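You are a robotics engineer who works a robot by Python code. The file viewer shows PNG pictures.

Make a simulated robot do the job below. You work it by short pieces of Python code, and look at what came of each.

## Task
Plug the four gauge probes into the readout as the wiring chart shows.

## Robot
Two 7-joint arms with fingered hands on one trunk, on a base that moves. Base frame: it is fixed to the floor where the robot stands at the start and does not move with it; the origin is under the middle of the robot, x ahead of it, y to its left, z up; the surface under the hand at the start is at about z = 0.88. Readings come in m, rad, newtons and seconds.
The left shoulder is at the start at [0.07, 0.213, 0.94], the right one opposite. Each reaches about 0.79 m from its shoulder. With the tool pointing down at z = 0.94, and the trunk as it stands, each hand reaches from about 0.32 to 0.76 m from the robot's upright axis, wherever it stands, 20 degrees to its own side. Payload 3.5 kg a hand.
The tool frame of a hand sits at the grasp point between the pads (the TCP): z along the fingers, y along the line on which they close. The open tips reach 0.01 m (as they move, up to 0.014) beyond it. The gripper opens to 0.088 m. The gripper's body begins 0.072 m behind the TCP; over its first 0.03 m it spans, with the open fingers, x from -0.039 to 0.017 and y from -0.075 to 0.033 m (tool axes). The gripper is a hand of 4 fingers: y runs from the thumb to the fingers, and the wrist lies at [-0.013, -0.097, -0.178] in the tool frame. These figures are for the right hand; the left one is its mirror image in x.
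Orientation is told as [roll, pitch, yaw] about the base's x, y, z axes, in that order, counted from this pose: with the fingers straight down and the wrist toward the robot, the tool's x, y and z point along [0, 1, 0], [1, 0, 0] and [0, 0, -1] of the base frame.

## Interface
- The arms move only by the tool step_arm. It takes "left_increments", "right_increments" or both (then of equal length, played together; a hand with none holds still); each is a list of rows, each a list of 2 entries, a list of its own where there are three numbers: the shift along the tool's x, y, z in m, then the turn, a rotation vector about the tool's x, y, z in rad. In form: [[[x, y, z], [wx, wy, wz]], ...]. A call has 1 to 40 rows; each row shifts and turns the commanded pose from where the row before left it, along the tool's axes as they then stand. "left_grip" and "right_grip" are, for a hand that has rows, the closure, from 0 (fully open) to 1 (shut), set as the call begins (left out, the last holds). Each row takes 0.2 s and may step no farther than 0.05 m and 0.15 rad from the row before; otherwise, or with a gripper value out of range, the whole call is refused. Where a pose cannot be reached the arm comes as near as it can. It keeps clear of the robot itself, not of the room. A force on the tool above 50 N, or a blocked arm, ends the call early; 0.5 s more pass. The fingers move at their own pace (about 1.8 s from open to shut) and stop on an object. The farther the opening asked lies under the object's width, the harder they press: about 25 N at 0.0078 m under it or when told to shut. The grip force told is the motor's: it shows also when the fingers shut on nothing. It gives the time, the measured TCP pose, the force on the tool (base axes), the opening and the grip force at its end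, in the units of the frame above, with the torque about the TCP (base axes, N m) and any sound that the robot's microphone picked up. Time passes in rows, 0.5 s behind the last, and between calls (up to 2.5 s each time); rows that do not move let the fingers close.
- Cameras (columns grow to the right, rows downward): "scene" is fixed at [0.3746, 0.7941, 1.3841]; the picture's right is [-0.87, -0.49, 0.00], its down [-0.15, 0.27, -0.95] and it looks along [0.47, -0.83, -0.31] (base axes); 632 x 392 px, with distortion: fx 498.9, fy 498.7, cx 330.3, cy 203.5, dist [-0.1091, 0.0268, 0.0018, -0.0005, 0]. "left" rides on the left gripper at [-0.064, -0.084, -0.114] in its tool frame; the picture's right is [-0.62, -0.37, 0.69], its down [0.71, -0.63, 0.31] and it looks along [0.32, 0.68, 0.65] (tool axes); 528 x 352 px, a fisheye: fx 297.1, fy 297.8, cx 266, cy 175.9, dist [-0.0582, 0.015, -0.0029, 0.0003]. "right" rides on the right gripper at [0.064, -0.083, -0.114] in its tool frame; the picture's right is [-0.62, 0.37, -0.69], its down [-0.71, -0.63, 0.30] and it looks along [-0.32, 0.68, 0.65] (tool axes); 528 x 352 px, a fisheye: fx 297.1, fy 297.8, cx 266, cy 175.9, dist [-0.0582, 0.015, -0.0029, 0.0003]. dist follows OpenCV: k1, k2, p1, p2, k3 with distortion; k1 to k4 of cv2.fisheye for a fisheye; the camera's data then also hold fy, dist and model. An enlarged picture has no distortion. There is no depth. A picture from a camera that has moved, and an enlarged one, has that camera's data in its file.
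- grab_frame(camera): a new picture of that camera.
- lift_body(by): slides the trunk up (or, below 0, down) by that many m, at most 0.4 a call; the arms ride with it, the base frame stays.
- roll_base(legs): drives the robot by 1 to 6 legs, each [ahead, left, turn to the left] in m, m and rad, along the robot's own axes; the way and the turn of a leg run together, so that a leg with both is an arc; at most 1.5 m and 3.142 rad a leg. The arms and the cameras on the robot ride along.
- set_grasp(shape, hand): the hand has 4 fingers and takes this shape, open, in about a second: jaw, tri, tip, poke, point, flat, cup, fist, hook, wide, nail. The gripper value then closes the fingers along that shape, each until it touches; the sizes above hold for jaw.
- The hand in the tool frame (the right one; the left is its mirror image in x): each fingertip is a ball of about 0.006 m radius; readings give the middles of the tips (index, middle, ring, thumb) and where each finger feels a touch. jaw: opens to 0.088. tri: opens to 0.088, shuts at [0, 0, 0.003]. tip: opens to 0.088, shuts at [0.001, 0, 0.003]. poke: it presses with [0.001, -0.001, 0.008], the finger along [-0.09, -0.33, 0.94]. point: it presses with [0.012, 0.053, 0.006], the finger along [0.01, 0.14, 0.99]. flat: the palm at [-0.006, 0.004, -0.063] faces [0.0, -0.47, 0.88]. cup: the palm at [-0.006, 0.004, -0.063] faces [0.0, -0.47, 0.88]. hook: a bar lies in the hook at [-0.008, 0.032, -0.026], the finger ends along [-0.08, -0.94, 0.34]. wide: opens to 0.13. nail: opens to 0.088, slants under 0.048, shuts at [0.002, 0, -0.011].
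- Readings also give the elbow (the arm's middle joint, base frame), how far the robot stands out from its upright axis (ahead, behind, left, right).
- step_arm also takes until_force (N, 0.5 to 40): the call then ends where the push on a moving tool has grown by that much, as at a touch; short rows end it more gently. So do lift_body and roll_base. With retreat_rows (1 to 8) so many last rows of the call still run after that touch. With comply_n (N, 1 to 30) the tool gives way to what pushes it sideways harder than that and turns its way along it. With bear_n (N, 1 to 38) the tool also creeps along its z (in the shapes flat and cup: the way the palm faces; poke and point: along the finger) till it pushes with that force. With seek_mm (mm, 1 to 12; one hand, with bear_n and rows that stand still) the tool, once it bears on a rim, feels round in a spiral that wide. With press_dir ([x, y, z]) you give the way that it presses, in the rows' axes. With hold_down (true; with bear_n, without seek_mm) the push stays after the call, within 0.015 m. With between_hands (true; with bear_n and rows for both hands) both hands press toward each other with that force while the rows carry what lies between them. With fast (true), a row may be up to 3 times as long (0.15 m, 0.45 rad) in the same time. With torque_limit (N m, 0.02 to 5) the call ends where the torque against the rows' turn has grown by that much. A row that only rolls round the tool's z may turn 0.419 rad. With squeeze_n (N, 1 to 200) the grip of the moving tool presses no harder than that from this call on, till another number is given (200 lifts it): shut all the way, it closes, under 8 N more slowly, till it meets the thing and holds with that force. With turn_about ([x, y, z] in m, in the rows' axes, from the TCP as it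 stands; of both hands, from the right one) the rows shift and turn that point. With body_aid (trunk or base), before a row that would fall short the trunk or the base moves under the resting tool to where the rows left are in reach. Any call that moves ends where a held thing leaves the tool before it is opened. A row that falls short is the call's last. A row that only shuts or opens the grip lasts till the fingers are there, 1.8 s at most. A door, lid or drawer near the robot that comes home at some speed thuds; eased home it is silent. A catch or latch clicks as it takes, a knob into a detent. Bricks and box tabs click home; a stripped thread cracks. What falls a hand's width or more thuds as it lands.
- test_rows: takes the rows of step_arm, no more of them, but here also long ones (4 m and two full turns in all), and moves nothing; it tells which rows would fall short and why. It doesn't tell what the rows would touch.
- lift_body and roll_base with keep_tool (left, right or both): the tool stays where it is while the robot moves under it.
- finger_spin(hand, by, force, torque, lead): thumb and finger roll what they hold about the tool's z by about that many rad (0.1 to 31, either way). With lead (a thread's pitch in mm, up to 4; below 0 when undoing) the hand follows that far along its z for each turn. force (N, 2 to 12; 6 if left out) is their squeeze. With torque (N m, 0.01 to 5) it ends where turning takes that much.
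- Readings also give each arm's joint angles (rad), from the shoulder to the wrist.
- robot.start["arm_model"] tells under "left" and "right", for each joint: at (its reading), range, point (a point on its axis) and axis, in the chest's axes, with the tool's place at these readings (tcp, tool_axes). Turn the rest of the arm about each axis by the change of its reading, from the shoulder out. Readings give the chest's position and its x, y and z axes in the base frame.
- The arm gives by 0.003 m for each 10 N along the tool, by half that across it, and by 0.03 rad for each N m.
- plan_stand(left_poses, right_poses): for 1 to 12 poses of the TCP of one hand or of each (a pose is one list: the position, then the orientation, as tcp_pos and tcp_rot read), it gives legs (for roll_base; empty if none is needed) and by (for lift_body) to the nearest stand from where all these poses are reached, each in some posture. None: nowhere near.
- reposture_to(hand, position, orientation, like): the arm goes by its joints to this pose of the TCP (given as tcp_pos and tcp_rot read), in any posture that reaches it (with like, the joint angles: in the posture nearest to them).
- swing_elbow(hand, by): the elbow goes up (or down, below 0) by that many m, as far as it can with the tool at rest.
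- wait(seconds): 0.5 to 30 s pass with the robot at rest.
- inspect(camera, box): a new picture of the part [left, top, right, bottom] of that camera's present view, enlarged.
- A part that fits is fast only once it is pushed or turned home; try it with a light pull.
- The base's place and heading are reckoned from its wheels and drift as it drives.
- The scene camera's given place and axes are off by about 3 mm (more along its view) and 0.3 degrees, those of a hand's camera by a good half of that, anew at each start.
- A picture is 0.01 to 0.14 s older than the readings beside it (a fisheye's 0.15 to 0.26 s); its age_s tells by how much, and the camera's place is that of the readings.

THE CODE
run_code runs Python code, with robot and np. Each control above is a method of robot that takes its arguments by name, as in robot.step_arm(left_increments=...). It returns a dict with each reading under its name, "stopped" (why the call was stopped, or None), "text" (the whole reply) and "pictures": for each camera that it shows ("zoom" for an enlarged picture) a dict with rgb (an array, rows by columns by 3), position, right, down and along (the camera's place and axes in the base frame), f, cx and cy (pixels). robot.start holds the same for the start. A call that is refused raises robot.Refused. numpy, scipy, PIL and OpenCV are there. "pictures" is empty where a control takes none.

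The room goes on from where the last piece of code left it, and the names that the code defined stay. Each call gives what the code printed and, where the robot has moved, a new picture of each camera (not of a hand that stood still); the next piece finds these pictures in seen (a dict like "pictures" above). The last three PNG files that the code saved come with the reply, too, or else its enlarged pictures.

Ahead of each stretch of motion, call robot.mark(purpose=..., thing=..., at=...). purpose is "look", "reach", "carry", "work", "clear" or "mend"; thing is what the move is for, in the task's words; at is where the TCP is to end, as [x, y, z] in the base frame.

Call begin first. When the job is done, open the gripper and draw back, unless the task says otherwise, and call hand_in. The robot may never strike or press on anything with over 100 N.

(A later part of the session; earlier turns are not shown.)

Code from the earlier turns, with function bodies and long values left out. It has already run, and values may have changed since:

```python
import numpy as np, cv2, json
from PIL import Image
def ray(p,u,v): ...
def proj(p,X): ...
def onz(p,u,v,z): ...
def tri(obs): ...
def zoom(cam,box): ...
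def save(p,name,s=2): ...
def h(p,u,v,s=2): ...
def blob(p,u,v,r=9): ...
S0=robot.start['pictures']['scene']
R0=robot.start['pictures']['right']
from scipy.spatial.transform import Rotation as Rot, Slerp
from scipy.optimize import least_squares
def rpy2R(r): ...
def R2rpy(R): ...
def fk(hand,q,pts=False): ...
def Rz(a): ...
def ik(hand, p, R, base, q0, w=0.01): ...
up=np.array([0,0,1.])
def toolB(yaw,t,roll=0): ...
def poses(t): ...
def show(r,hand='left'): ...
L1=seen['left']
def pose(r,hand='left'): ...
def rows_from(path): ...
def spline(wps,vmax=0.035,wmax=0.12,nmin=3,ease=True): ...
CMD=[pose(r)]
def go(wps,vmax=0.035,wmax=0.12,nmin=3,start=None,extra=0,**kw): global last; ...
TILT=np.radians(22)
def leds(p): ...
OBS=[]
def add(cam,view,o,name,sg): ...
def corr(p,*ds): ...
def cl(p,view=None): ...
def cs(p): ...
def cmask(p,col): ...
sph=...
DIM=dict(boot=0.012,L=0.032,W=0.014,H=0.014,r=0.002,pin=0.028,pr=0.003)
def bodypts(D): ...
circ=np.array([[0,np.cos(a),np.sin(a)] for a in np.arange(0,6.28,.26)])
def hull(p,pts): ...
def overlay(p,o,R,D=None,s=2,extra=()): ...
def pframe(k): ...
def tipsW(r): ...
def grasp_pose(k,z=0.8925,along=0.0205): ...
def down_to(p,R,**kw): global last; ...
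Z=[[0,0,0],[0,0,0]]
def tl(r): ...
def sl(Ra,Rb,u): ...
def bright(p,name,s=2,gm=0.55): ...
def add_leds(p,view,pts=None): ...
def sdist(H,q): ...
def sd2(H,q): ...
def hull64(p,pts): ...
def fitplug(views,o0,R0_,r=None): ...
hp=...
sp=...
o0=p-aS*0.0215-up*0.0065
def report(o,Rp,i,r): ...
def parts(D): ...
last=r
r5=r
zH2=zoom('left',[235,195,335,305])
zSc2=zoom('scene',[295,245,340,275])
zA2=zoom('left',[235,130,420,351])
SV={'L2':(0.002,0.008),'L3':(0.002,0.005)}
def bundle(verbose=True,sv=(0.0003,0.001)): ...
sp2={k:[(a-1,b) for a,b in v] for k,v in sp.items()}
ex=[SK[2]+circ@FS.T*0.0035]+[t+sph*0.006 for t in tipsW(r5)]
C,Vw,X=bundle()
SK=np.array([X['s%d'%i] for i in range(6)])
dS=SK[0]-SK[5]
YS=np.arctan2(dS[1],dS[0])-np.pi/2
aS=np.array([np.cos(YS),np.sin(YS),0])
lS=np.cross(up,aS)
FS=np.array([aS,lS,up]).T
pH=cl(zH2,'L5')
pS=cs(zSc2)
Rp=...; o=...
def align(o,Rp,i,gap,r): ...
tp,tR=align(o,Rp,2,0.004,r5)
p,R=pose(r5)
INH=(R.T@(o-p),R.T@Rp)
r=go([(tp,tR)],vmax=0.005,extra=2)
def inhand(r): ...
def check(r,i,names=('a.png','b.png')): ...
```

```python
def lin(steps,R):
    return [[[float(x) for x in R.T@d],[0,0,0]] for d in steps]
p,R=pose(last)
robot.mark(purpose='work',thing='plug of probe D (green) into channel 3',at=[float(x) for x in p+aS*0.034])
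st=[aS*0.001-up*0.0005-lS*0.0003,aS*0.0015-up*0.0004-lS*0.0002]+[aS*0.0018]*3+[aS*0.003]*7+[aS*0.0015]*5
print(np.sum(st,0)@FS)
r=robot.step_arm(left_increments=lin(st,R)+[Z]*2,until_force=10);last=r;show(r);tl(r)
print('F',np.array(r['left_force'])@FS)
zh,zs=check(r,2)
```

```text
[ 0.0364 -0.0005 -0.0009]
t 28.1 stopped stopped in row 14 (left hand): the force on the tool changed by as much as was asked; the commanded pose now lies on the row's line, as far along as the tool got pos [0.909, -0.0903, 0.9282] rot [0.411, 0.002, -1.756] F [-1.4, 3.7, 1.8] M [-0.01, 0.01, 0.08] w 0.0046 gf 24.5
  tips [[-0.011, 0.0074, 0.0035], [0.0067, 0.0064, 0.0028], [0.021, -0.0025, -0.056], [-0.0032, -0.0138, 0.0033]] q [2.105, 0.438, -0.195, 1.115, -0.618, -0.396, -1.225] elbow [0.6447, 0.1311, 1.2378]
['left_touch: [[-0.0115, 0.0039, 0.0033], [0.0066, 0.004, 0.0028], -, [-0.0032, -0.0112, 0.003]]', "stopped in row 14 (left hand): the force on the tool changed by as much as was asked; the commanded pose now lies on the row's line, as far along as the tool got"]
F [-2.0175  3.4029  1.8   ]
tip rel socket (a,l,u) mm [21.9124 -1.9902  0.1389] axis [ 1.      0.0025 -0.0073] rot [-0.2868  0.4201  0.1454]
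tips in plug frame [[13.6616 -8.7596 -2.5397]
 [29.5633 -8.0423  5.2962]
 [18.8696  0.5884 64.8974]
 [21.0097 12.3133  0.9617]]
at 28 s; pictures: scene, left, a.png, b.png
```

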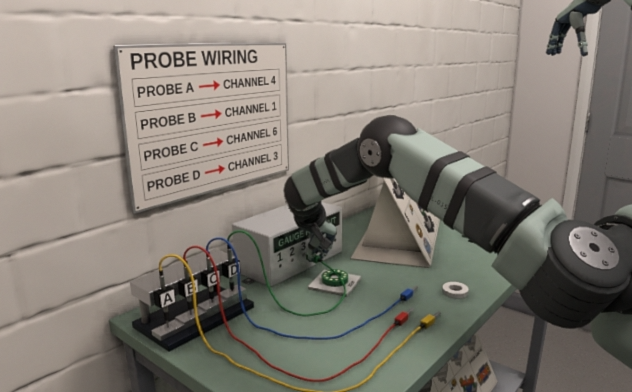

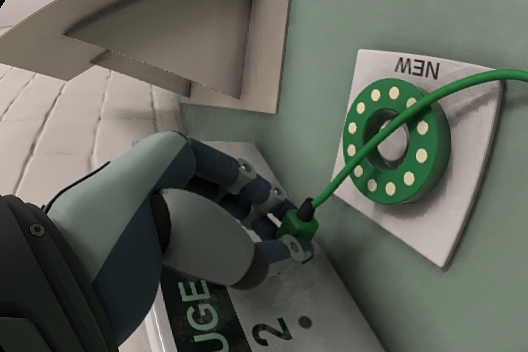

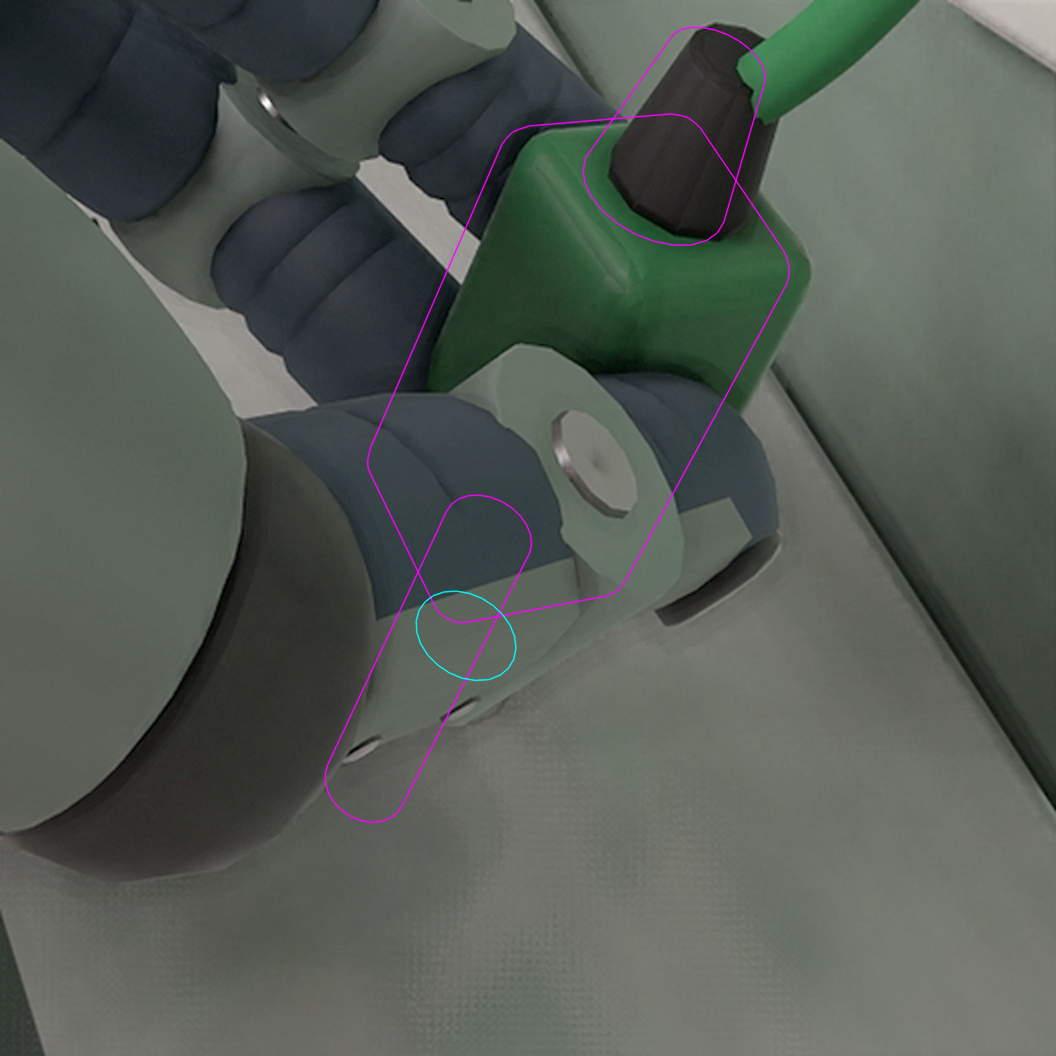

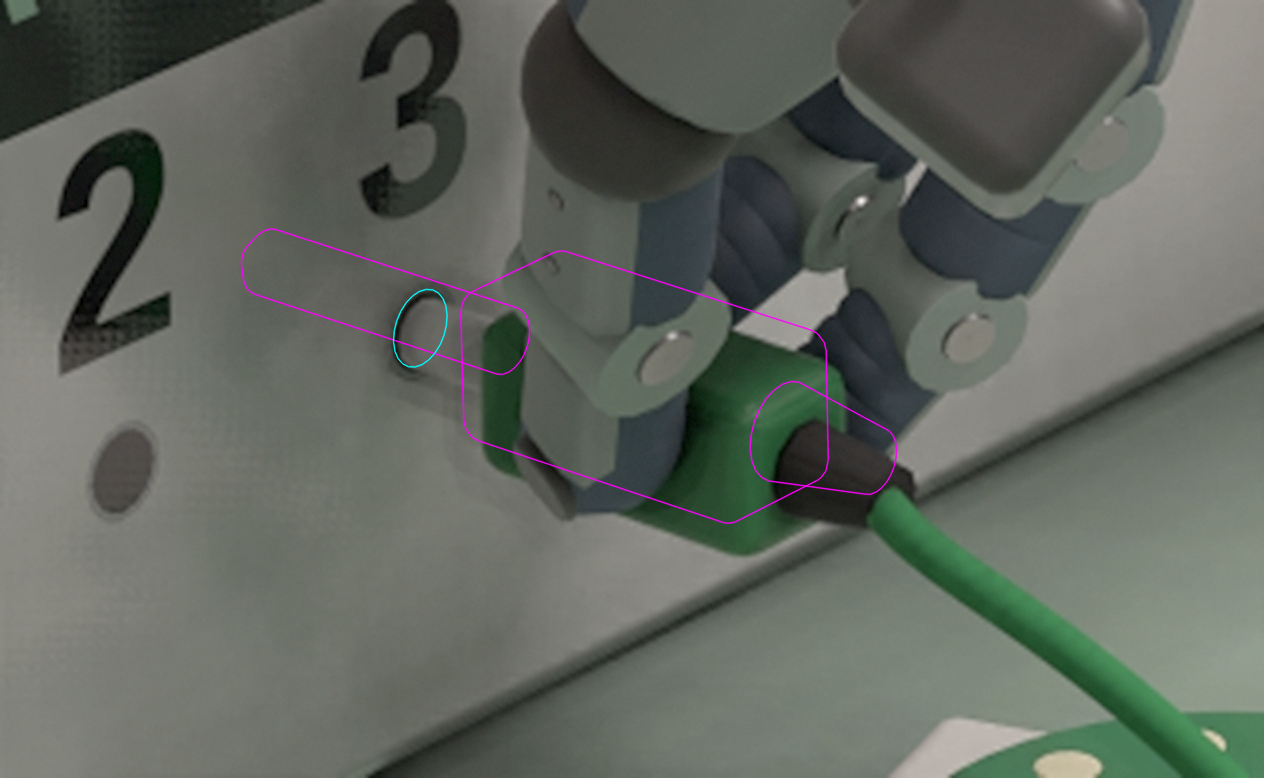

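```python
p,R=pose(last)
st=[aS*0.0012+lS*0.001+up*0.0002,aS*0.0012+lS*0.0008+up*0.0002]+[aS*0.0013+lS*0.0001]*9
r=robot.step_arm(left_increments=lin(st,R)+[Z]*2,until_force=18);last=r;show(r);print(r['text'])
print('F',np.array(r['left_force'])@FS)
zh,zs=check(r,2)
```

```text
t 30.9 stopped None pos [0.9215, -0.0889, 0.9289] rot [0.418, 0.001, -1.758] F [-8.9, 1.8, 0.3] M [0.01, 0.04, 0.0] w 0.0064 gf 25.0
  tips [[-0.005, 0.0086, 0.0032], [0.0072, 0.0082, 0.0035], [0.021, -0.0025, -0.056], [-0.0019, -0.013, 0.0022]] q [2.058, 0.461, -0.168, 1.021, -0.627, -0.44, -1.211] elbow [0.6536, 0.1323, 1.2252]
t: 30.9
left_tcp_pos: [0.9215, -0.0889, 0.9289]
left_tcp_rot: [0.418, 0.001, -1.758]
left_force: [-8.9, 1.8, 0.3]
left_mean force: [-8.74, 2.02, 0.74]
left_moment: [0.01, 0.04, 0.0]
left_grip_width: 0.0064
left_grip_force: 25.0
left_shape: tri
left_fingertips: [[-0.005, 0.0086, 0.0032], [0.0072, 0.0082, 0.0035], [0.021, -0.0025, -0.056], [-0.0019, -0.013, 0.0022]]
left_touch: [[-0.0048, 0.006, 0.0025], [0.0069, 0.0054, 0.0026], -, [-0.0014, -0.0095, 0.0021]]
left_joint angles: [2.058, 0.461, -0.168, 1.021, -0.627, -0.44, -1.211]
left_elbow: [0.6536, 0.1323, 1.2252]
right_tcp_pos: [0.4617, -0.3933, 1.374]
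right_tcp_rot: [-0.001, 0.001, -0.754]
right_force: [0.4, -0.1, 0.1]
right_mean force: [-0.3, 0.15, 0.25]
right_moment: [0.04, 0.03, 0.01]
right_grip_width: 0.0874
right_grip_force: 0.1
right_shape: jaw
right_fingertips: [[0.005, 0.0495, 0.0025], [-0.009, 0.0497, 0.0025], [-0.0224, 0.0493, -0.0005], [-0.0001, -0.0502, 0.0008]]
right_joint angles: [2.71, -0.12, 0.155, 0.565, 0.82, -1.461, -0.639]
right_elbow: [0.2254, -0.1851, 1.3831]
left joints allow a turn about the tool's z of: [0.524, -2.618]
trunk travel left (down, up): [-0.692, 0.148]
robot x, y, heading: [0.1835, 0.0929, -0.756]
stands out: [0.691, 0.265, 0.489, 0.272]
chest position: [0.184, 0.0927, 1.1293]
chest axes: [[0.7291, -0.6844, -0.0019], [0.6844, 0.7291, -0.0002], [0.0015, -0.0012, 1.0]]
heard: snap
F [-9.0771  0.2372  0.3   ]
tip rel socket (a,l,u) mm [34.0241  1.4402  1.1836] axis [ 1.      0.0005 -0.0004] rot [-0.3493  0.0201  0.029 ]
tips in plug frame [[ 19.0045 -10.0553   0.163 ]
 [ 30.2788  -9.8495   4.8469]
 [ 18.8696   0.5884  64.8974]
 [ 21.7392  11.4919   2.4892]]
at 31 s; pictures: scene, left, a.png, b.png
```

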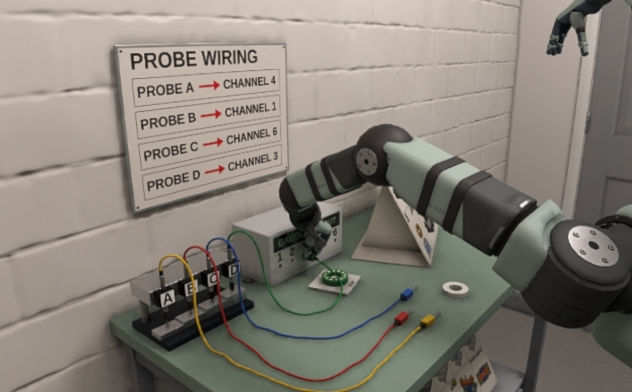

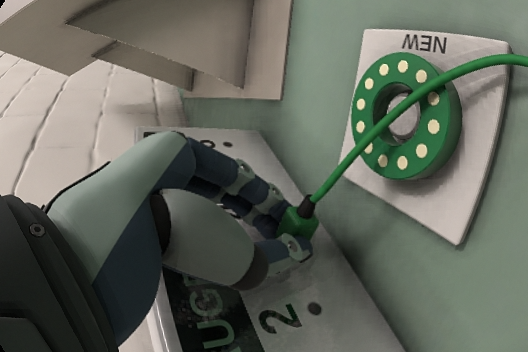

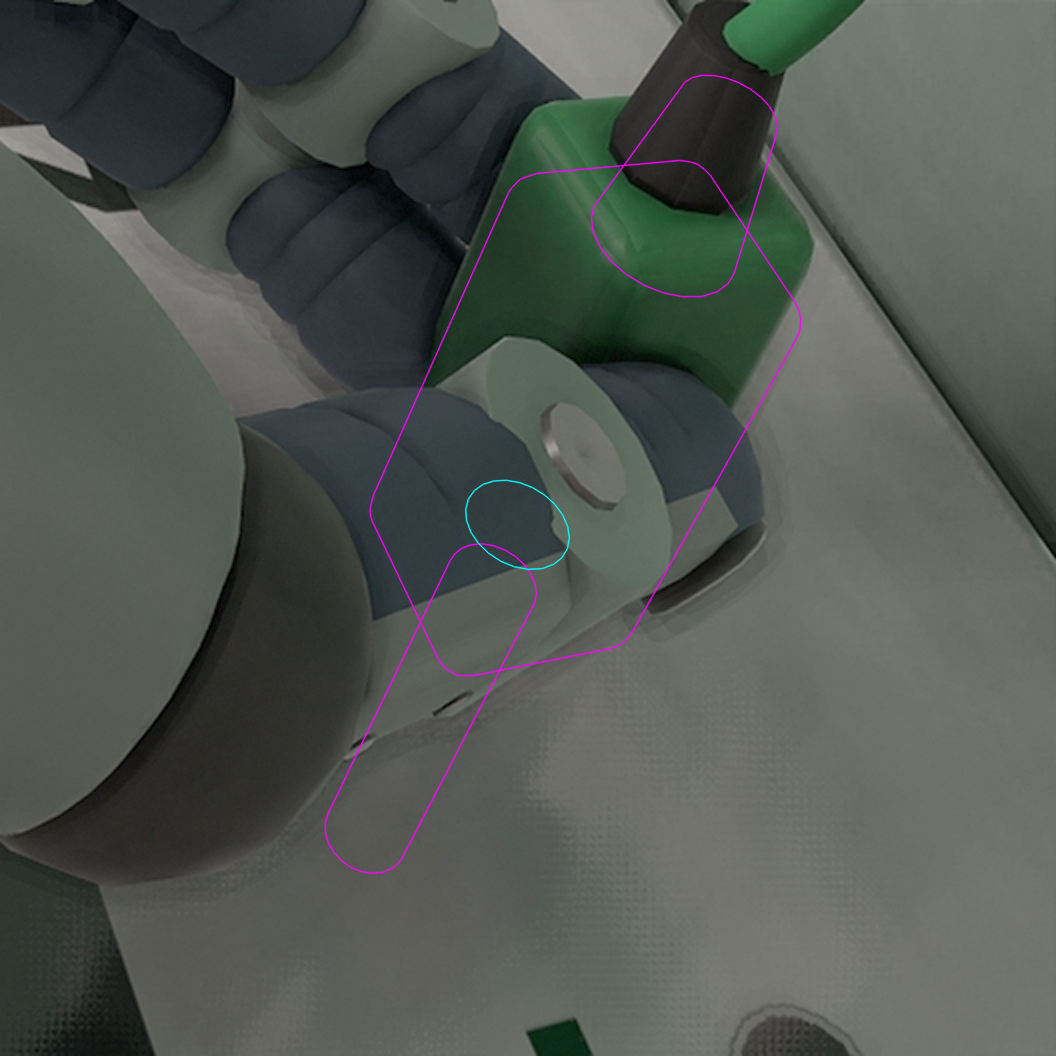

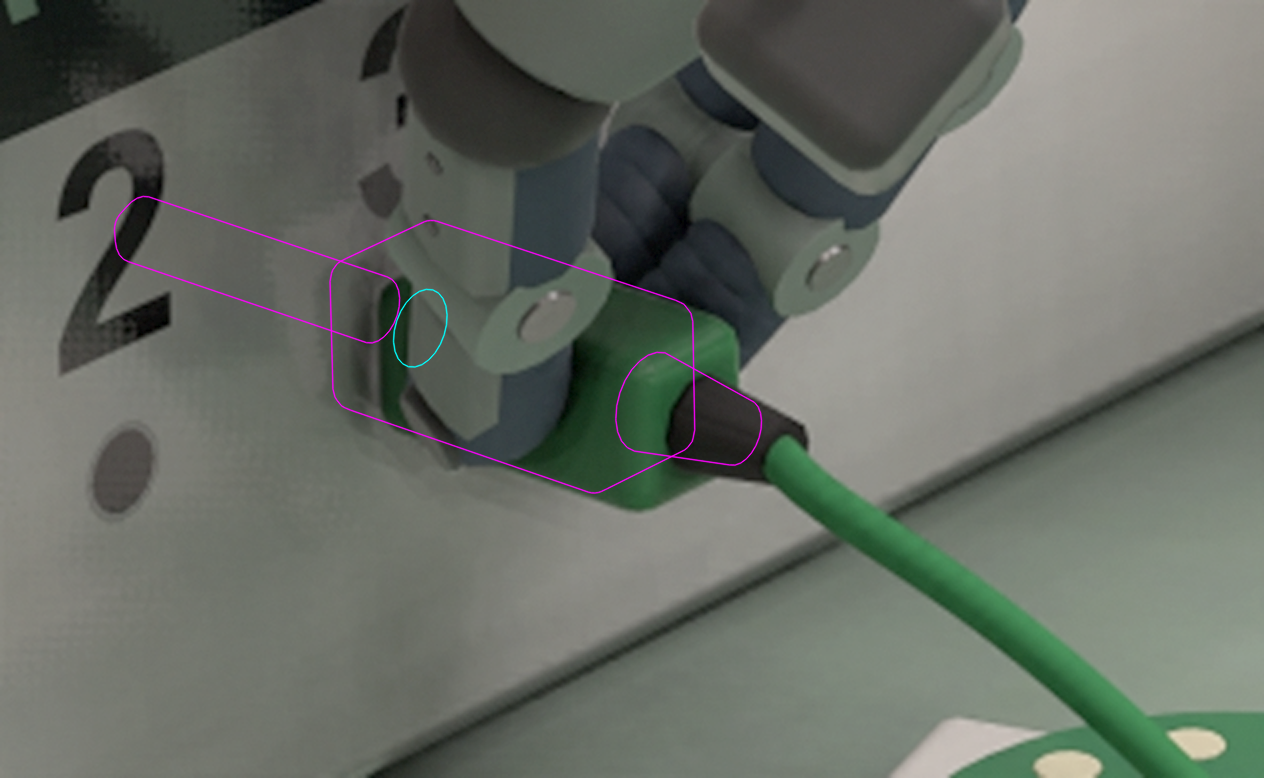

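```python
def seated(i,name='c.png',w=24):
    c=proj(cs(S0),SK[i]-aS*0.02)[0];zs=zoom('scene',[int(c[0]-w),int(c[1]-w*.62),int(c[0]+w),int(c[1]+w*.62)])
    Image.fromarray(overlay(cs(zs),SK[i]-aS*(DIM['boot']+DIM['L']),FS)).save(name);return zs
seated(2,'a.png')
p,R=pose(last)
r=robot.step_arm(left_increments=lin([-aS*0.0014]*3,R)+[Z]*2);last=r;show(r);tl(r)
print('F',np.array(r['left_mean force'])@FS,(pose(r)[0]-p)@FS)
seated(2,'b.png');
```

```text
t 32.1 stopped None pos [0.9201, -0.0889, 0.9287] rot [0.421, 0.0, -1.753] F [-3.3, 1.9, 0.1] M [-0.02, 0.02, 0.03] w 0.0064 gf 24.8
  tips [[-0.005, 0.0086, 0.0032], [0.0078, 0.0091, 0.0035], [0.021, -0.0025, -0.056], [-0.0017, -0.0128, 0.0017]] q [2.072, 0.457, -0.178, 1.049, -0.625, -0.422, -1.216] elbow [0.6493, 0.1304, 1.2261]
['left_mean force: [-3.67, 0.34, -0.19]', 'left_touch: [[-0.0051, 0.0058, 0.0031], [0.0069, 0.0055, 0.0028], -, [-0.0007, -0.0088, 0.002]]', 'right_mean force: [-0.3, -0.17, -0.16]']
F [-3.6736 -0.2984 -0.19  ] [-0.0014 -0.0002 -0.0002]
at 32 s; pictures: scene, a.png, b.png
```

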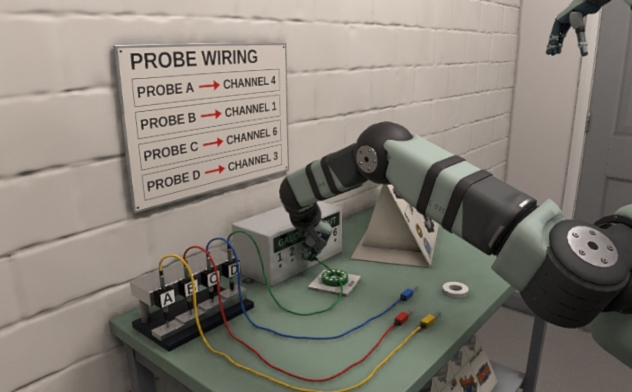

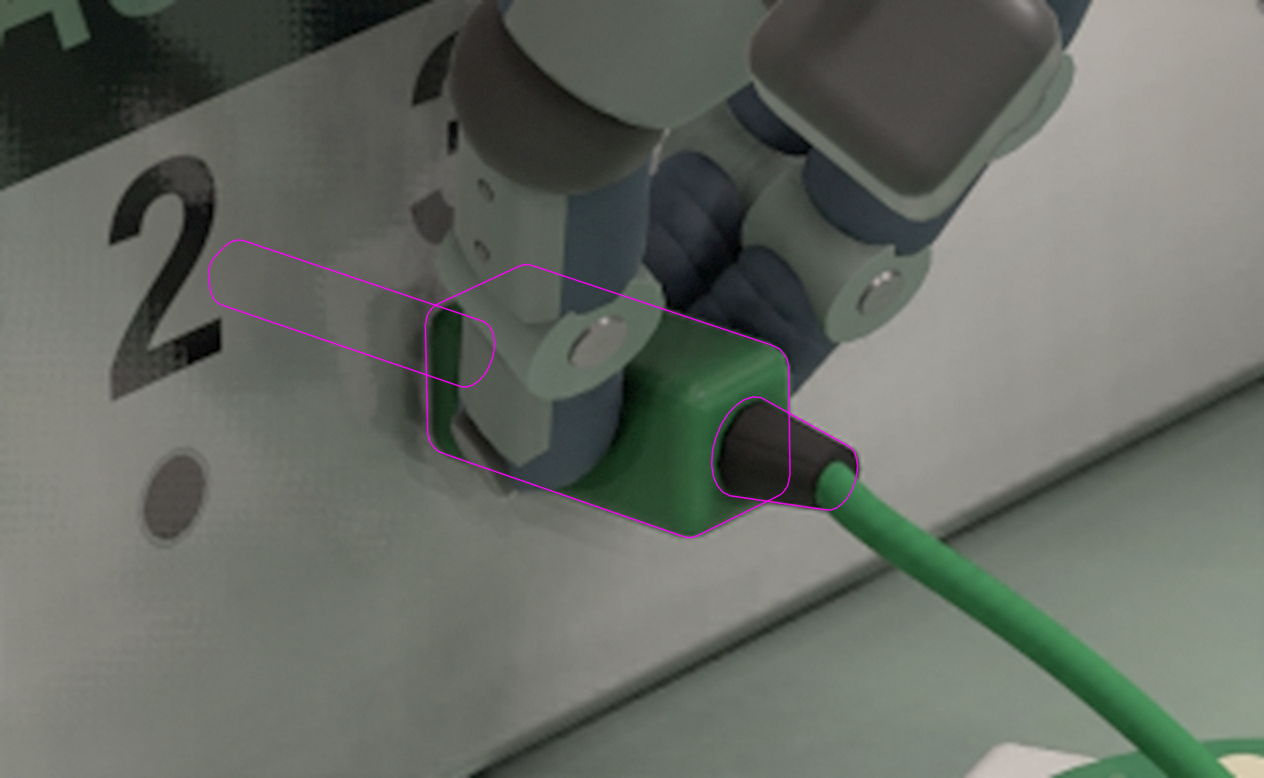

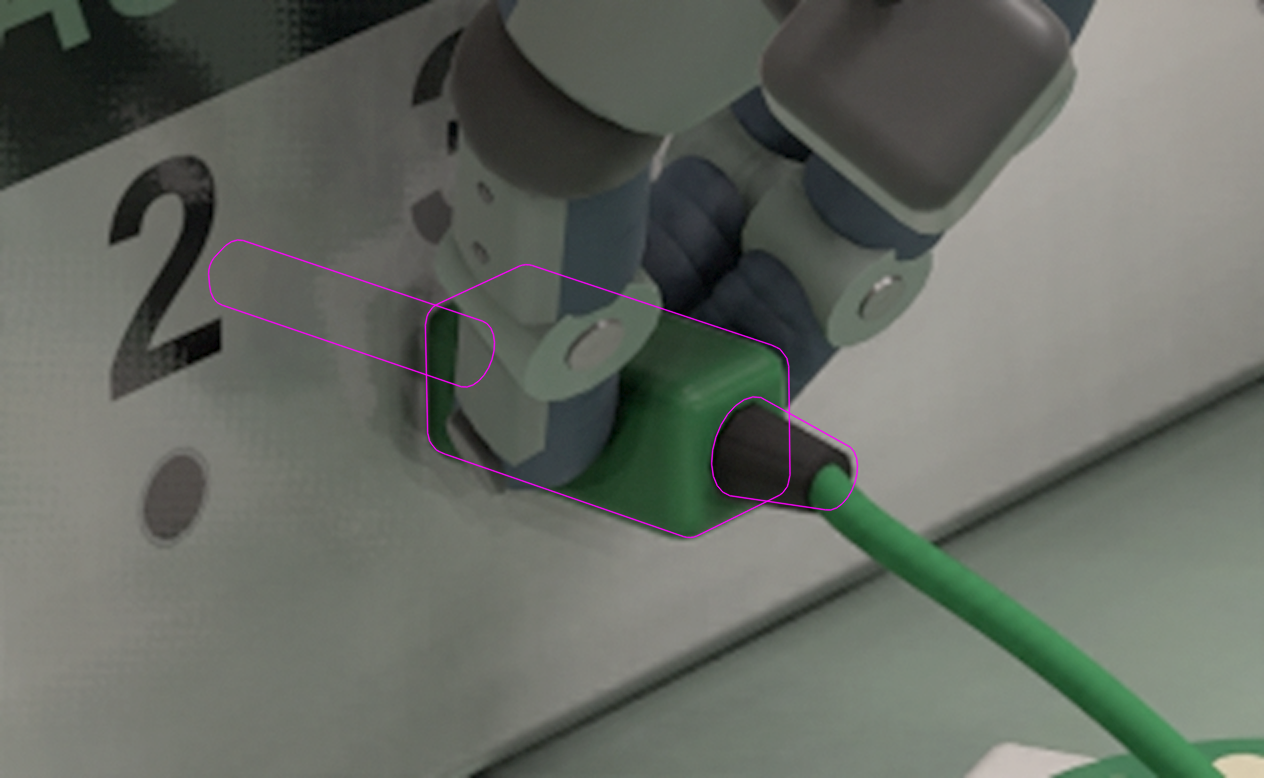

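```python
p,R=pose(last)
r=robot.step_arm(left_increments=lin([-aS*0.0015]*3,R)+[Z]*2);last=r;show(r);tl(r)
print('F',np.array(r['left_mean force'])@FS,(pose(r)[0]-p)@FS)
seated(2,'b.png');
```

```text
t 33.2 stopped None pos [0.9182, -0.0884, 0.9278] rot [0.425, -0.001, -1.75] F [4.2, -0.8, -0.4] M [-0.04, -0.02, 0.13] w 0.0065 gf 25.8
  tips [[-0.0064, 0.0082, 0.0021], [0.007, 0.0084, 0.0045], [0.021, -0.0025, -0.056], [0.0022, -0.0115, 0.002]] q [2.094, 0.449, -0.194, 1.093, -0.62, -0.391, -1.227] elbow [0.6474, 0.1342, 1.2389]
['left_mean force: [4.61, -1.21, -0.39]', 'left_touch: [[-0.0056, 0.0063, 0.0034], [0.0072, 0.006, 0.0024], -, [0.0009, -0.0087, 0.0017]]', 'right_mean force: [-0.15, 0.02, 0.16]']
F [ 4.7496 -0.3964 -0.39  ] [-0.002   0.0002 -0.0009]
at 33 s; pictures: scene, b.png
```

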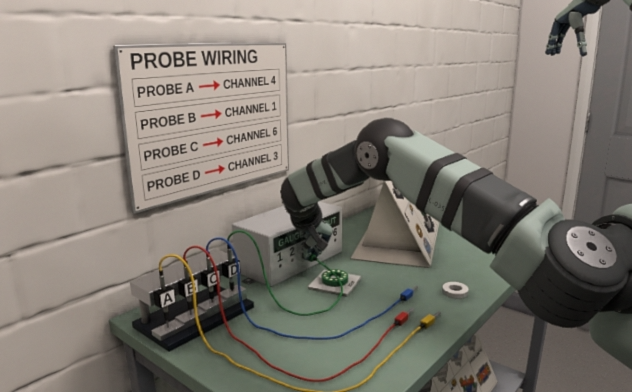

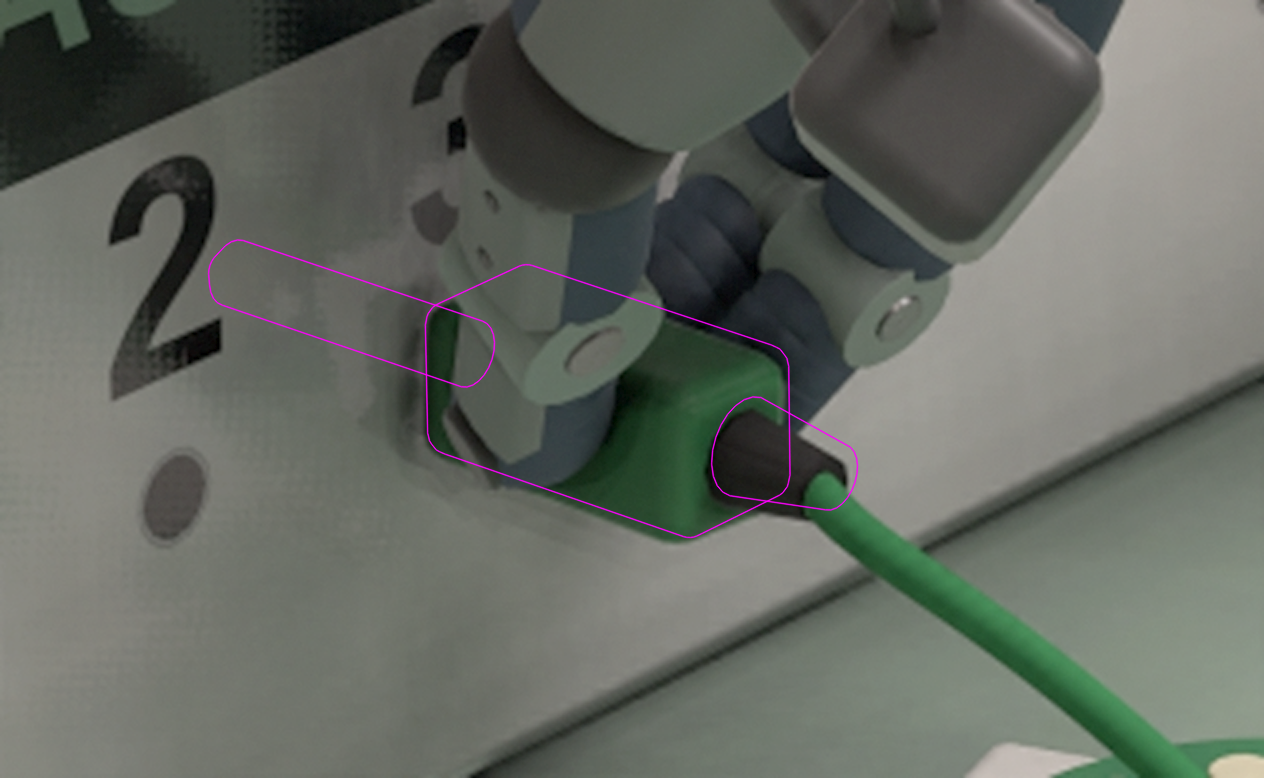

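```python
p,R=pose(last)
robot.mark(purpose='clear',thing='plug of probe D (green)',at=[float(x) for x in p-aS*0.03+up*0.05])
r=robot.step_arm(left_increments=lin([aS*0.0015],R)+[Z]*2,left_grip=0.64);last=r;show(r);tl(r)
p,R=pose(r);CMD[0]=(p,R)
gp,gR=grasp_pose('blue',z=0.8938);print(gp)
wps=[(p-aS*0.012+up*0.03,R),(np.array([0.85,-0.08,1.0]),sl(R,gR,0.2)),(np.array([0.73,-0.08,0.985]),sl(R,gR,0.8)),(gp+[0,0,0.05],gR),(gp+[0,0,0.025],gR)]
path,rw=spline([CMD[0]]+wps,0.03,0.11);print(len(rw),robot.test_rows(left_increments=rw)['text'])
zs=zoom('scene',[365,272,450,338]);Image.fromarray(overlay(cs(zs),*pframe('blue'))).save('a.png')
```

```text
t 34.3 stopped None pos [0.9167, -0.0869, 0.9271] rot [0.423, 0.0, -1.756] F [0.4, -0.1, 0.0] M [-0.03, 0.0, 0.03] w 0.0251 gf 0.1
  tips [[-0.005, 0.0178, 0.0037], [0.0069, 0.0177, 0.0029], [0.0216, -0.0045, -0.053], [0.0013, -0.0207, 0.0017]] q [2.089, 0.452, -0.192, 1.082, -0.623, -0.401, -1.227] elbow [0.6496, 0.1312, 1.2352]
['left_mean force: [0.41, -0.37, -0.13]', 'right_mean force: [-0.12, -0.14, -0.01]']
[ 0.6866 -0.0825  0.8938]
18 every row is in reach
left fingertips at the last pose, as now bent (base frame): [[0.667, -0.075, 0.915], [0.665, -0.087, 0.92], [0.691, -0.084, 0.976], [0.709, -0.088, 0.919]]
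at 34 s; pictures: scene, left, a.png
```

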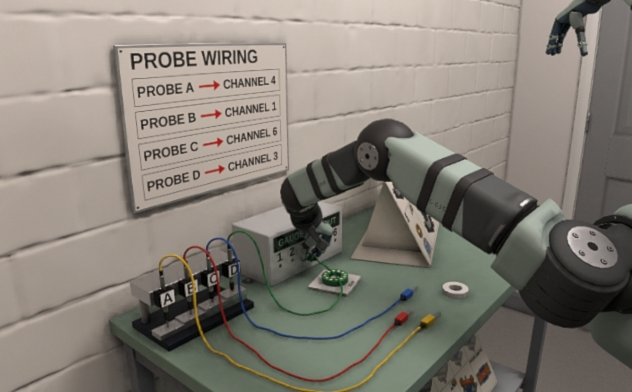

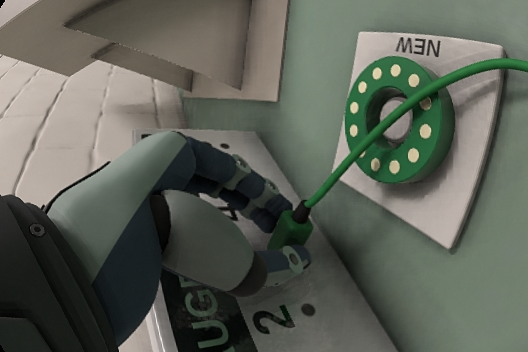

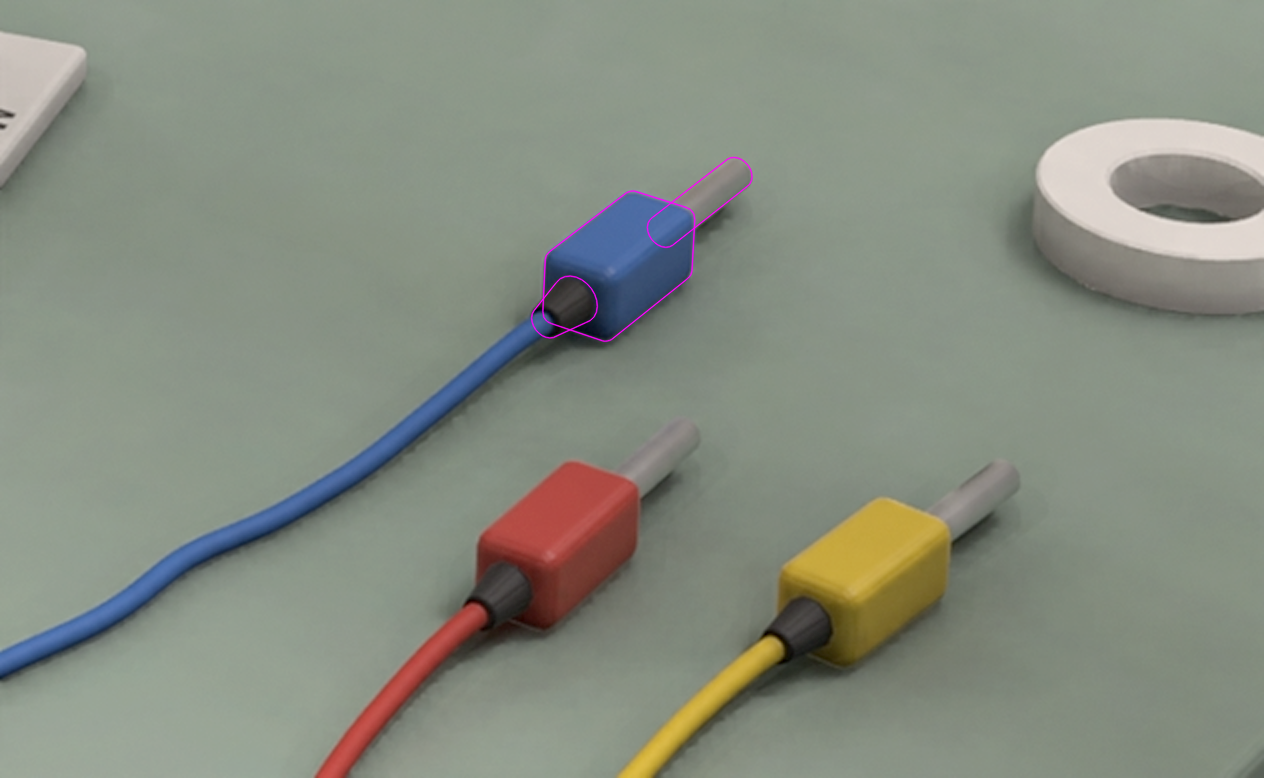

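```python
robot.mark(purpose='reach',thing='plug of probe C (blue)',at=[float(x) for x in gp])
r=go(wps,0.03,0.11,extra=1,left_grip=0.6);tl(r)
zz=zoom('left',[230,140,380,290]);Image.fromarray(overlay(cl(zz),*pframe('blue'),extra=[t+sph*0.006 for t in tipsW(r)])).save('a.png')
seated(2,'b.png',40);
```

```text
t 38.6 stopped None pos [0.6865, -0.0842, 0.9211] rot [0.381, -0.003, 2.997] F [-0.6, -0.1, 0.1] M [-0.01, 0.01, 0.03] w 0.036 gf 0.0
  tips [[-0.0068, 0.0234, 0.0031], [0.007, 0.0237, 0.0028], [0.0206, -0.0058, -0.0464], [0.0015, -0.0252, 0.002]] q [2.105, 0.328, -0.159, 1.283, -1.19, -1.105, -2.0] elbow [0.6343, 0.1032, 1.2454]
  rows 19 off cmd [-0.1355 -1.7341  2.3   ] [ 0.0034  0.0025 -0.0016]
[]
at 39 s; pictures: scene, left, a.png, b.png
```

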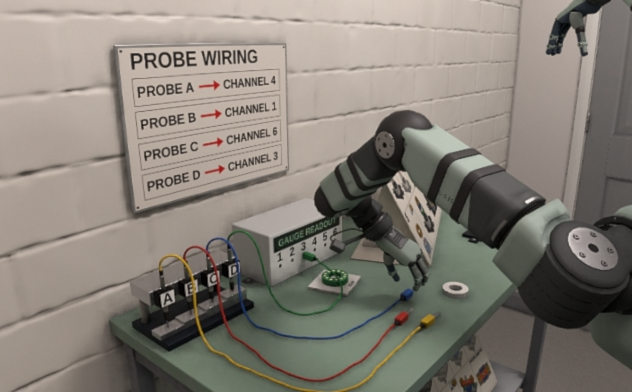

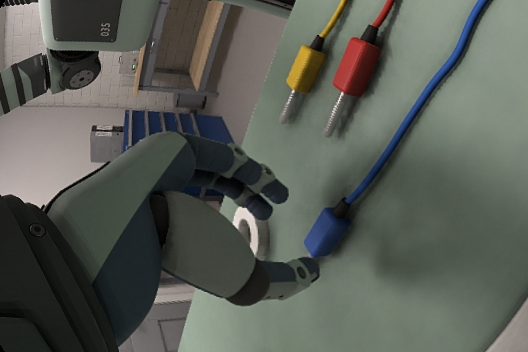

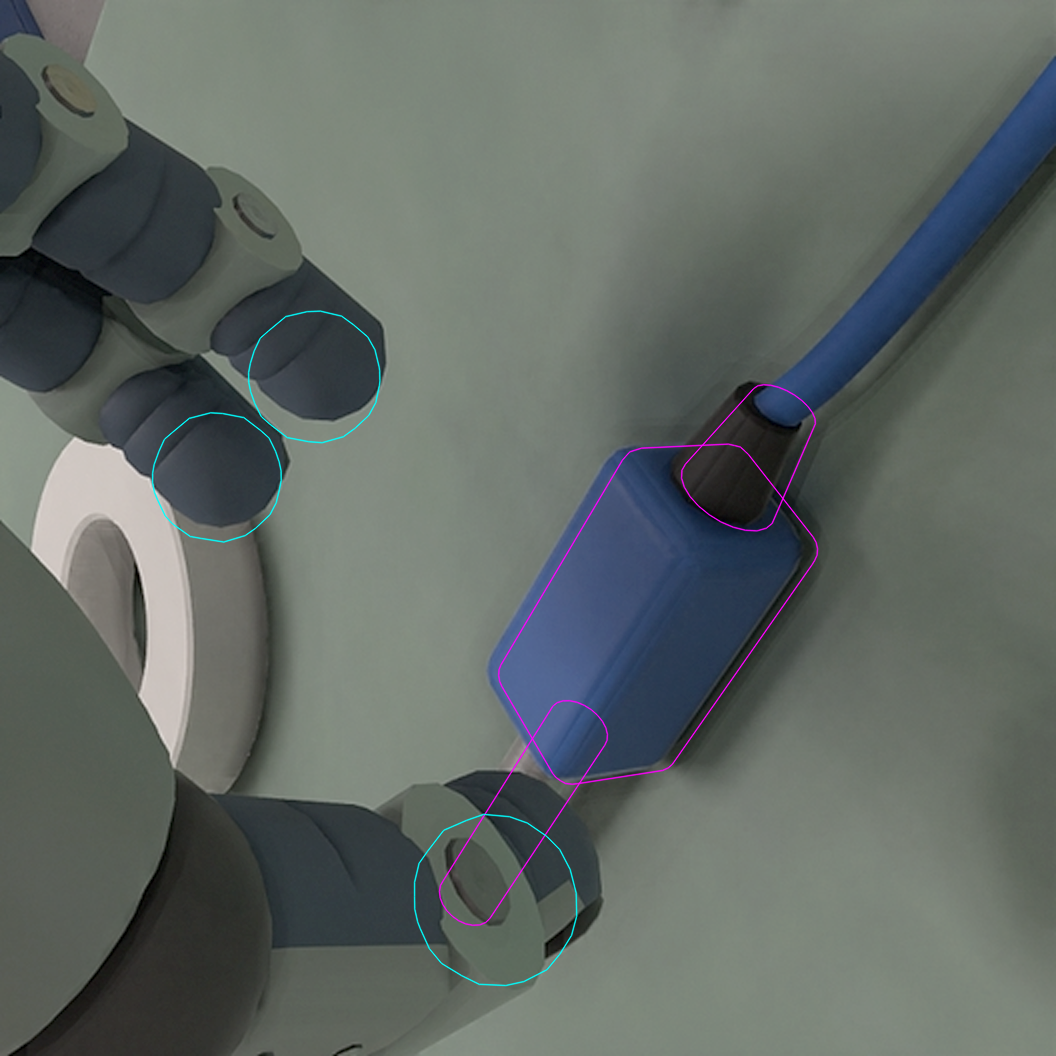

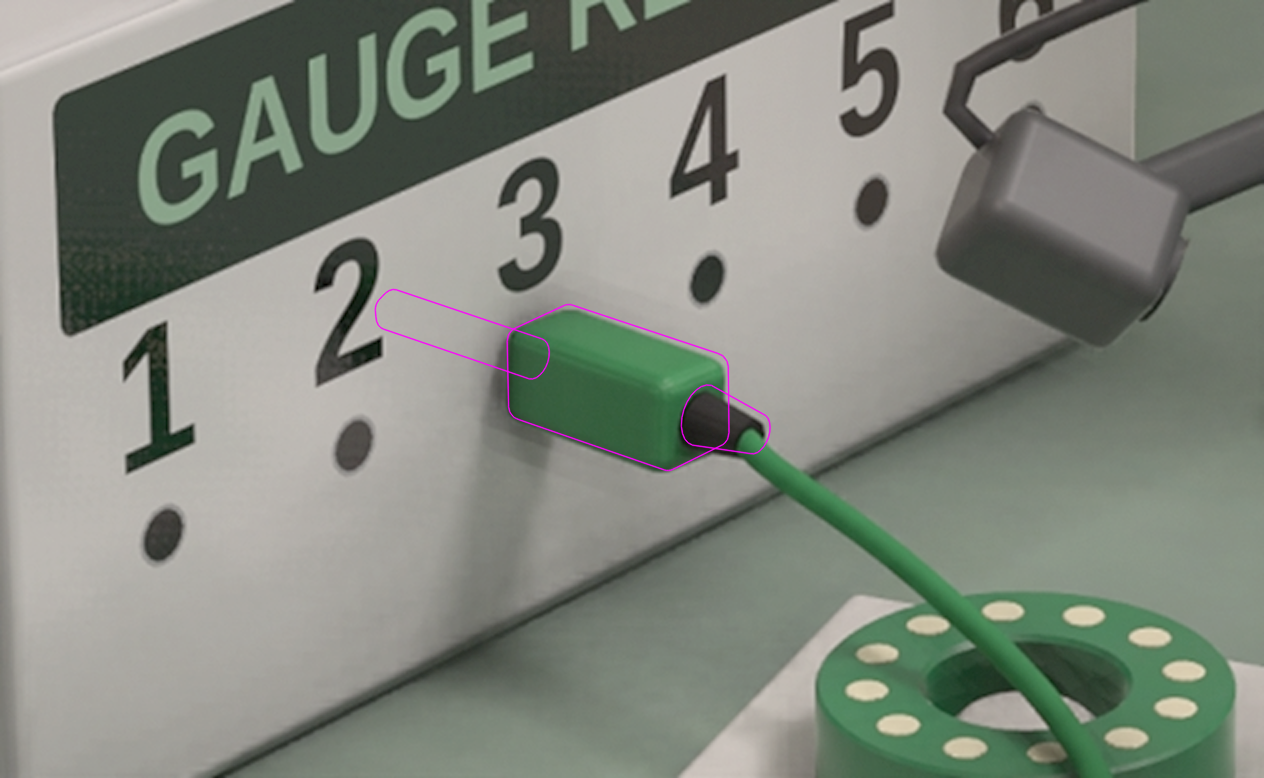

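```python
def pick(k,gp,gR):
    global last
    CMD[0]=pose(last)
    r=down_to(gp,gR);tl(r)
    p,R=pose(r);d=gp-p;d[2]=np.clip(d[2],-0.001,0.001)
    if np.linalg.norm(d[:2])>0.006: print('too far off');return r
    d=d*0.7
    r=robot.step_arm(left_increments=lin([d],R)+[Z]*4,left_grip=1.0);last=r;show(r);tl(r)
    zz=zoom('left',[235,195,335,305]);Image.fromarray(overlay(cl(zz),*inhand(r))).save('a.png')
    o,Rp=pframe(k);print((tipsW(r)-o)@Rp*1000);return r
r=pick('blue',gp,gR)
```

```text
t 40.8 stopped None pos [0.6874, -0.0813, 0.893] rot [0.381, -0.003, 2.997] F [0.0, 0.0, 1.5] M [0.05, -0.01, 0.0] w 0.036 gf 0.0
  tips [[-0.0068, 0.0234, 0.0031], [0.007, 0.0237, 0.0028], [0.0206, -0.0058, -0.0464], [0.0015, -0.0252, 0.002]] q [2.039, 0.314, -0.18, 1.262, -1.182, -1.058, -2.049] elbow [0.6342, 0.0889, 1.2295]
  off [ 0.7645  1.1659 -0.8   ] [ 0.0034  0.0025 -0.0016]
['left_touch: [[-0.0106, 0.0243, 0.0098], -, -, -]']
t 42.2 stopped None pos [0.6873, -0.0822, 0.8933] rot [0.381, -0.003, 2.997] F [0.1, -0.2, 0.5] M [0.02, 0.0, -0.02] w 0.012 gf 4.3
  tips [[-0.0081, 0.0097, 0.0028], [0.0077, 0.0092, 0.0041], [0.0206, -0.0058, -0.0464], [0.0001, -0.0159, 0.002]] q [2.04, 0.311, -0.182, 1.265, -1.182, -1.054, -2.049] elbow [0.6356, 0.0882, 1.2283]
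['left_mean force: [-0.1, -0.06, -0.06]', 'left_touch: [[-0.0085, 0.0073, 0.0061], [0.0065, 0.0043, 0.0037], -, [-0.0006, -0.0112, 0.0039]]', 'right_mean force: [-0.31, 0.17, -0.34]']
[[13.6487 -9.0867  0.6268]
 [28.7999 -8.5968  5.2937]
 [22.0207  6.569  56.9242]
 [21.004  16.5129  4.3418]]
at 42 s; pictures: scene, left, a.png
```

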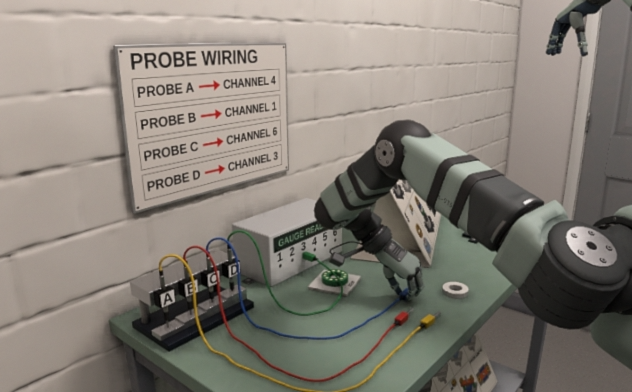

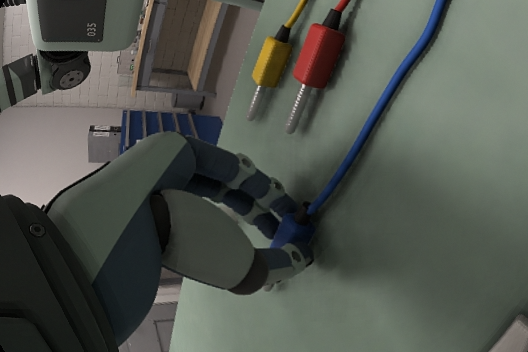

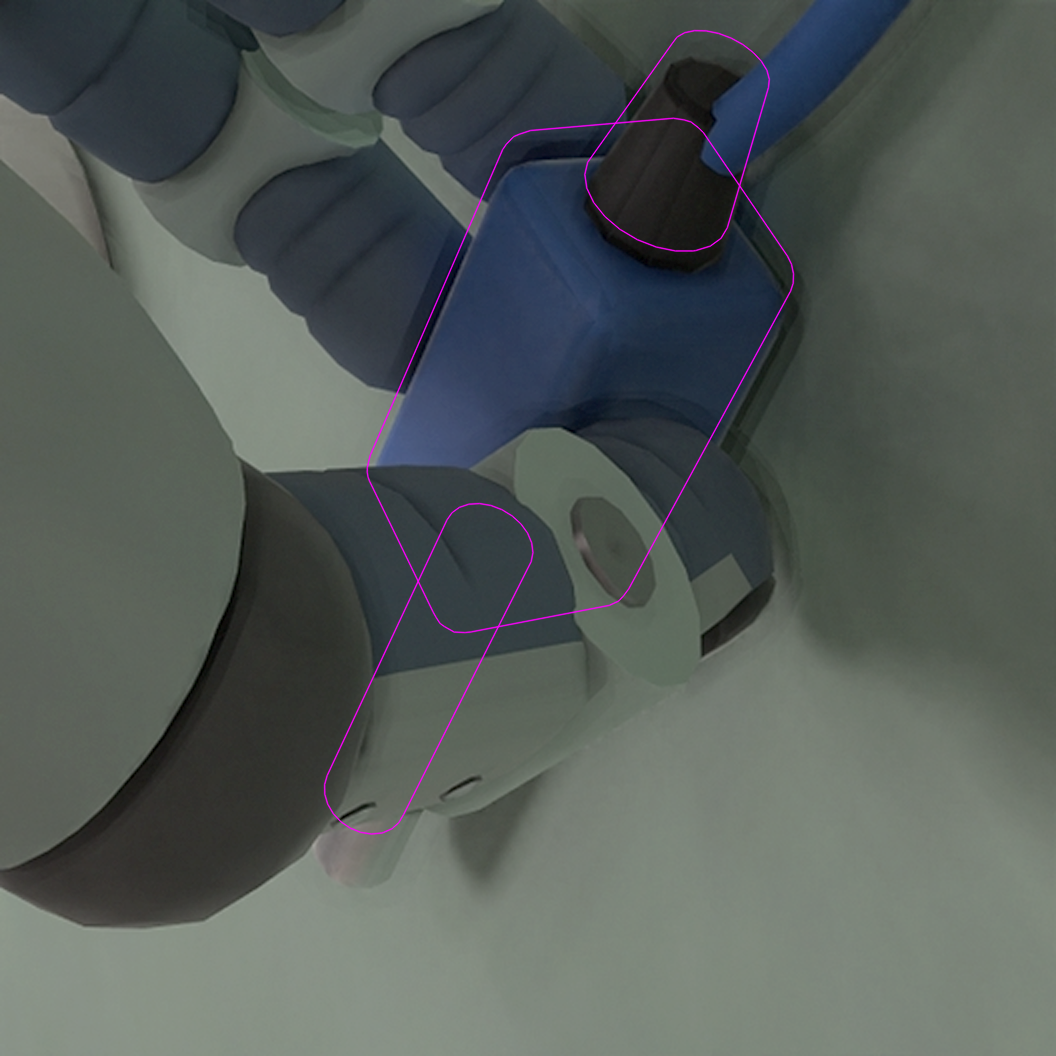

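```python
TL=tri([h(cs(S0),741,305),h(corr(R0,C['R0']),851,254,2.5),(cl(L1,'L1'),373,139)]);BL=tri([h(cs(S0),860,532),h(corr(R0,C['R0']),505,577,2.5),(cl(L1,'L1'),472,165)]);BR=tri([h(cs(S0),884,421),h(corr(R0,C['R0']),845,757,2.5)])
print(TL,BL,BR)
TL,BL,BR=TL[0],BL[0],BR[0]
tent=np.array([BL+(TL-BL)*u+(BR-BL)*v for u in np.linspace(0,1,40) for v in np.linspace(0,.5,25)])
# rough spheres of the left hand in the tool frame
HS=[([-.008,.012,.002],.008),([.008,.012,.002],.008),([0,-.015,.002],.008),([-.008,.036,-.025],.01),([.010,.042,-.025],.01),([.028,.02,-.04],.011),
    ([-.008,.02,-.068],.014),([.012,.022,-.07],.014),([.028,.015,-.075],.013),([0,-.03,-.04],.012),([.005,-.04,-.07],.02),([.01,-.02,-.10],.035),([.012,-.06,-.135],.045),([.013,-.097,-.178],.055),([-.07,-.09,-.12],.028)]
def clear(path,pts):
    best=(9,)
    for n,(p,R) in enumerate(path):
        for j,(c,rad) in enumerate(HS):
            d=np.linalg.norm(pts-(p+R@np.array(c)),axis=1).min()-rad
            if d<best[0]: best=(round(d,4),n,j)
    return best
def target(i,gap):
    Rt=FS@INH[1].T; o=SK[i]-aS*(gap+0.072); 
    a=INH[1][:,0];R0t=toolB(YS,TILT);Q=Rot.from_rotvec(np.cross(R0t@a,aS)).as_matrix();Rt=Q@R0t
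    return o-Rt@INH[0],Rt
pre,RS6=target(5,0.012);print(pre,R2rpy(RS6))
p,R=pose(last)
wps=[(p+[0.001,0.003,0.045],sl(R,RS6,0.06)),(np.array([0.735,-0.095,1.01]),sl(R,RS6,0.45)),(np.array([0.815,-0.14,1.0]),sl(R,RS6,0.9)),(pre-aS*0.008+lS*0.008+up*0.025,RS6),(pre,RS6)]
path,rw=spline([(p,R)]+wps,0.022,0.1)
print(len(rw),clear(path,tent),clear([target(5,-0.034)],tent))
print(robot.test_rows(left_increments=rw+lin([aS*0.046],RS6))['text'])
```

```text
(array([ 0.8337, -0.2125,  1.1455]), [0.0016622005597468725, 0.0019856198110957905, 0.0027818199924152026]) (array([ 0.6911, -0.251 ,  0.884 ]), [0.0006990011220100876, 0.0010166186598700078, 0.0012131770971647313]) (array([ 0.7846, -0.6476,  0.8904]), [0.0009129771501172042, 0.0009129771501171311])
[ 0.8563 -0.1945  0.9277] [ 0.4184  0.0002 -1.7585]
22 (np.float64(0.0371), 19, 6) (np.float64(0.0675), 0, 12)
every row is in reach
left fingertips at the last pose, as now bent (base frame): [[0.894, -0.209, 0.923], [0.908, -0.212, 0.928], [0.903, -0.195, 0.979], [0.906, -0.185, 0.926]]
at 42 s; pictures: scene
```

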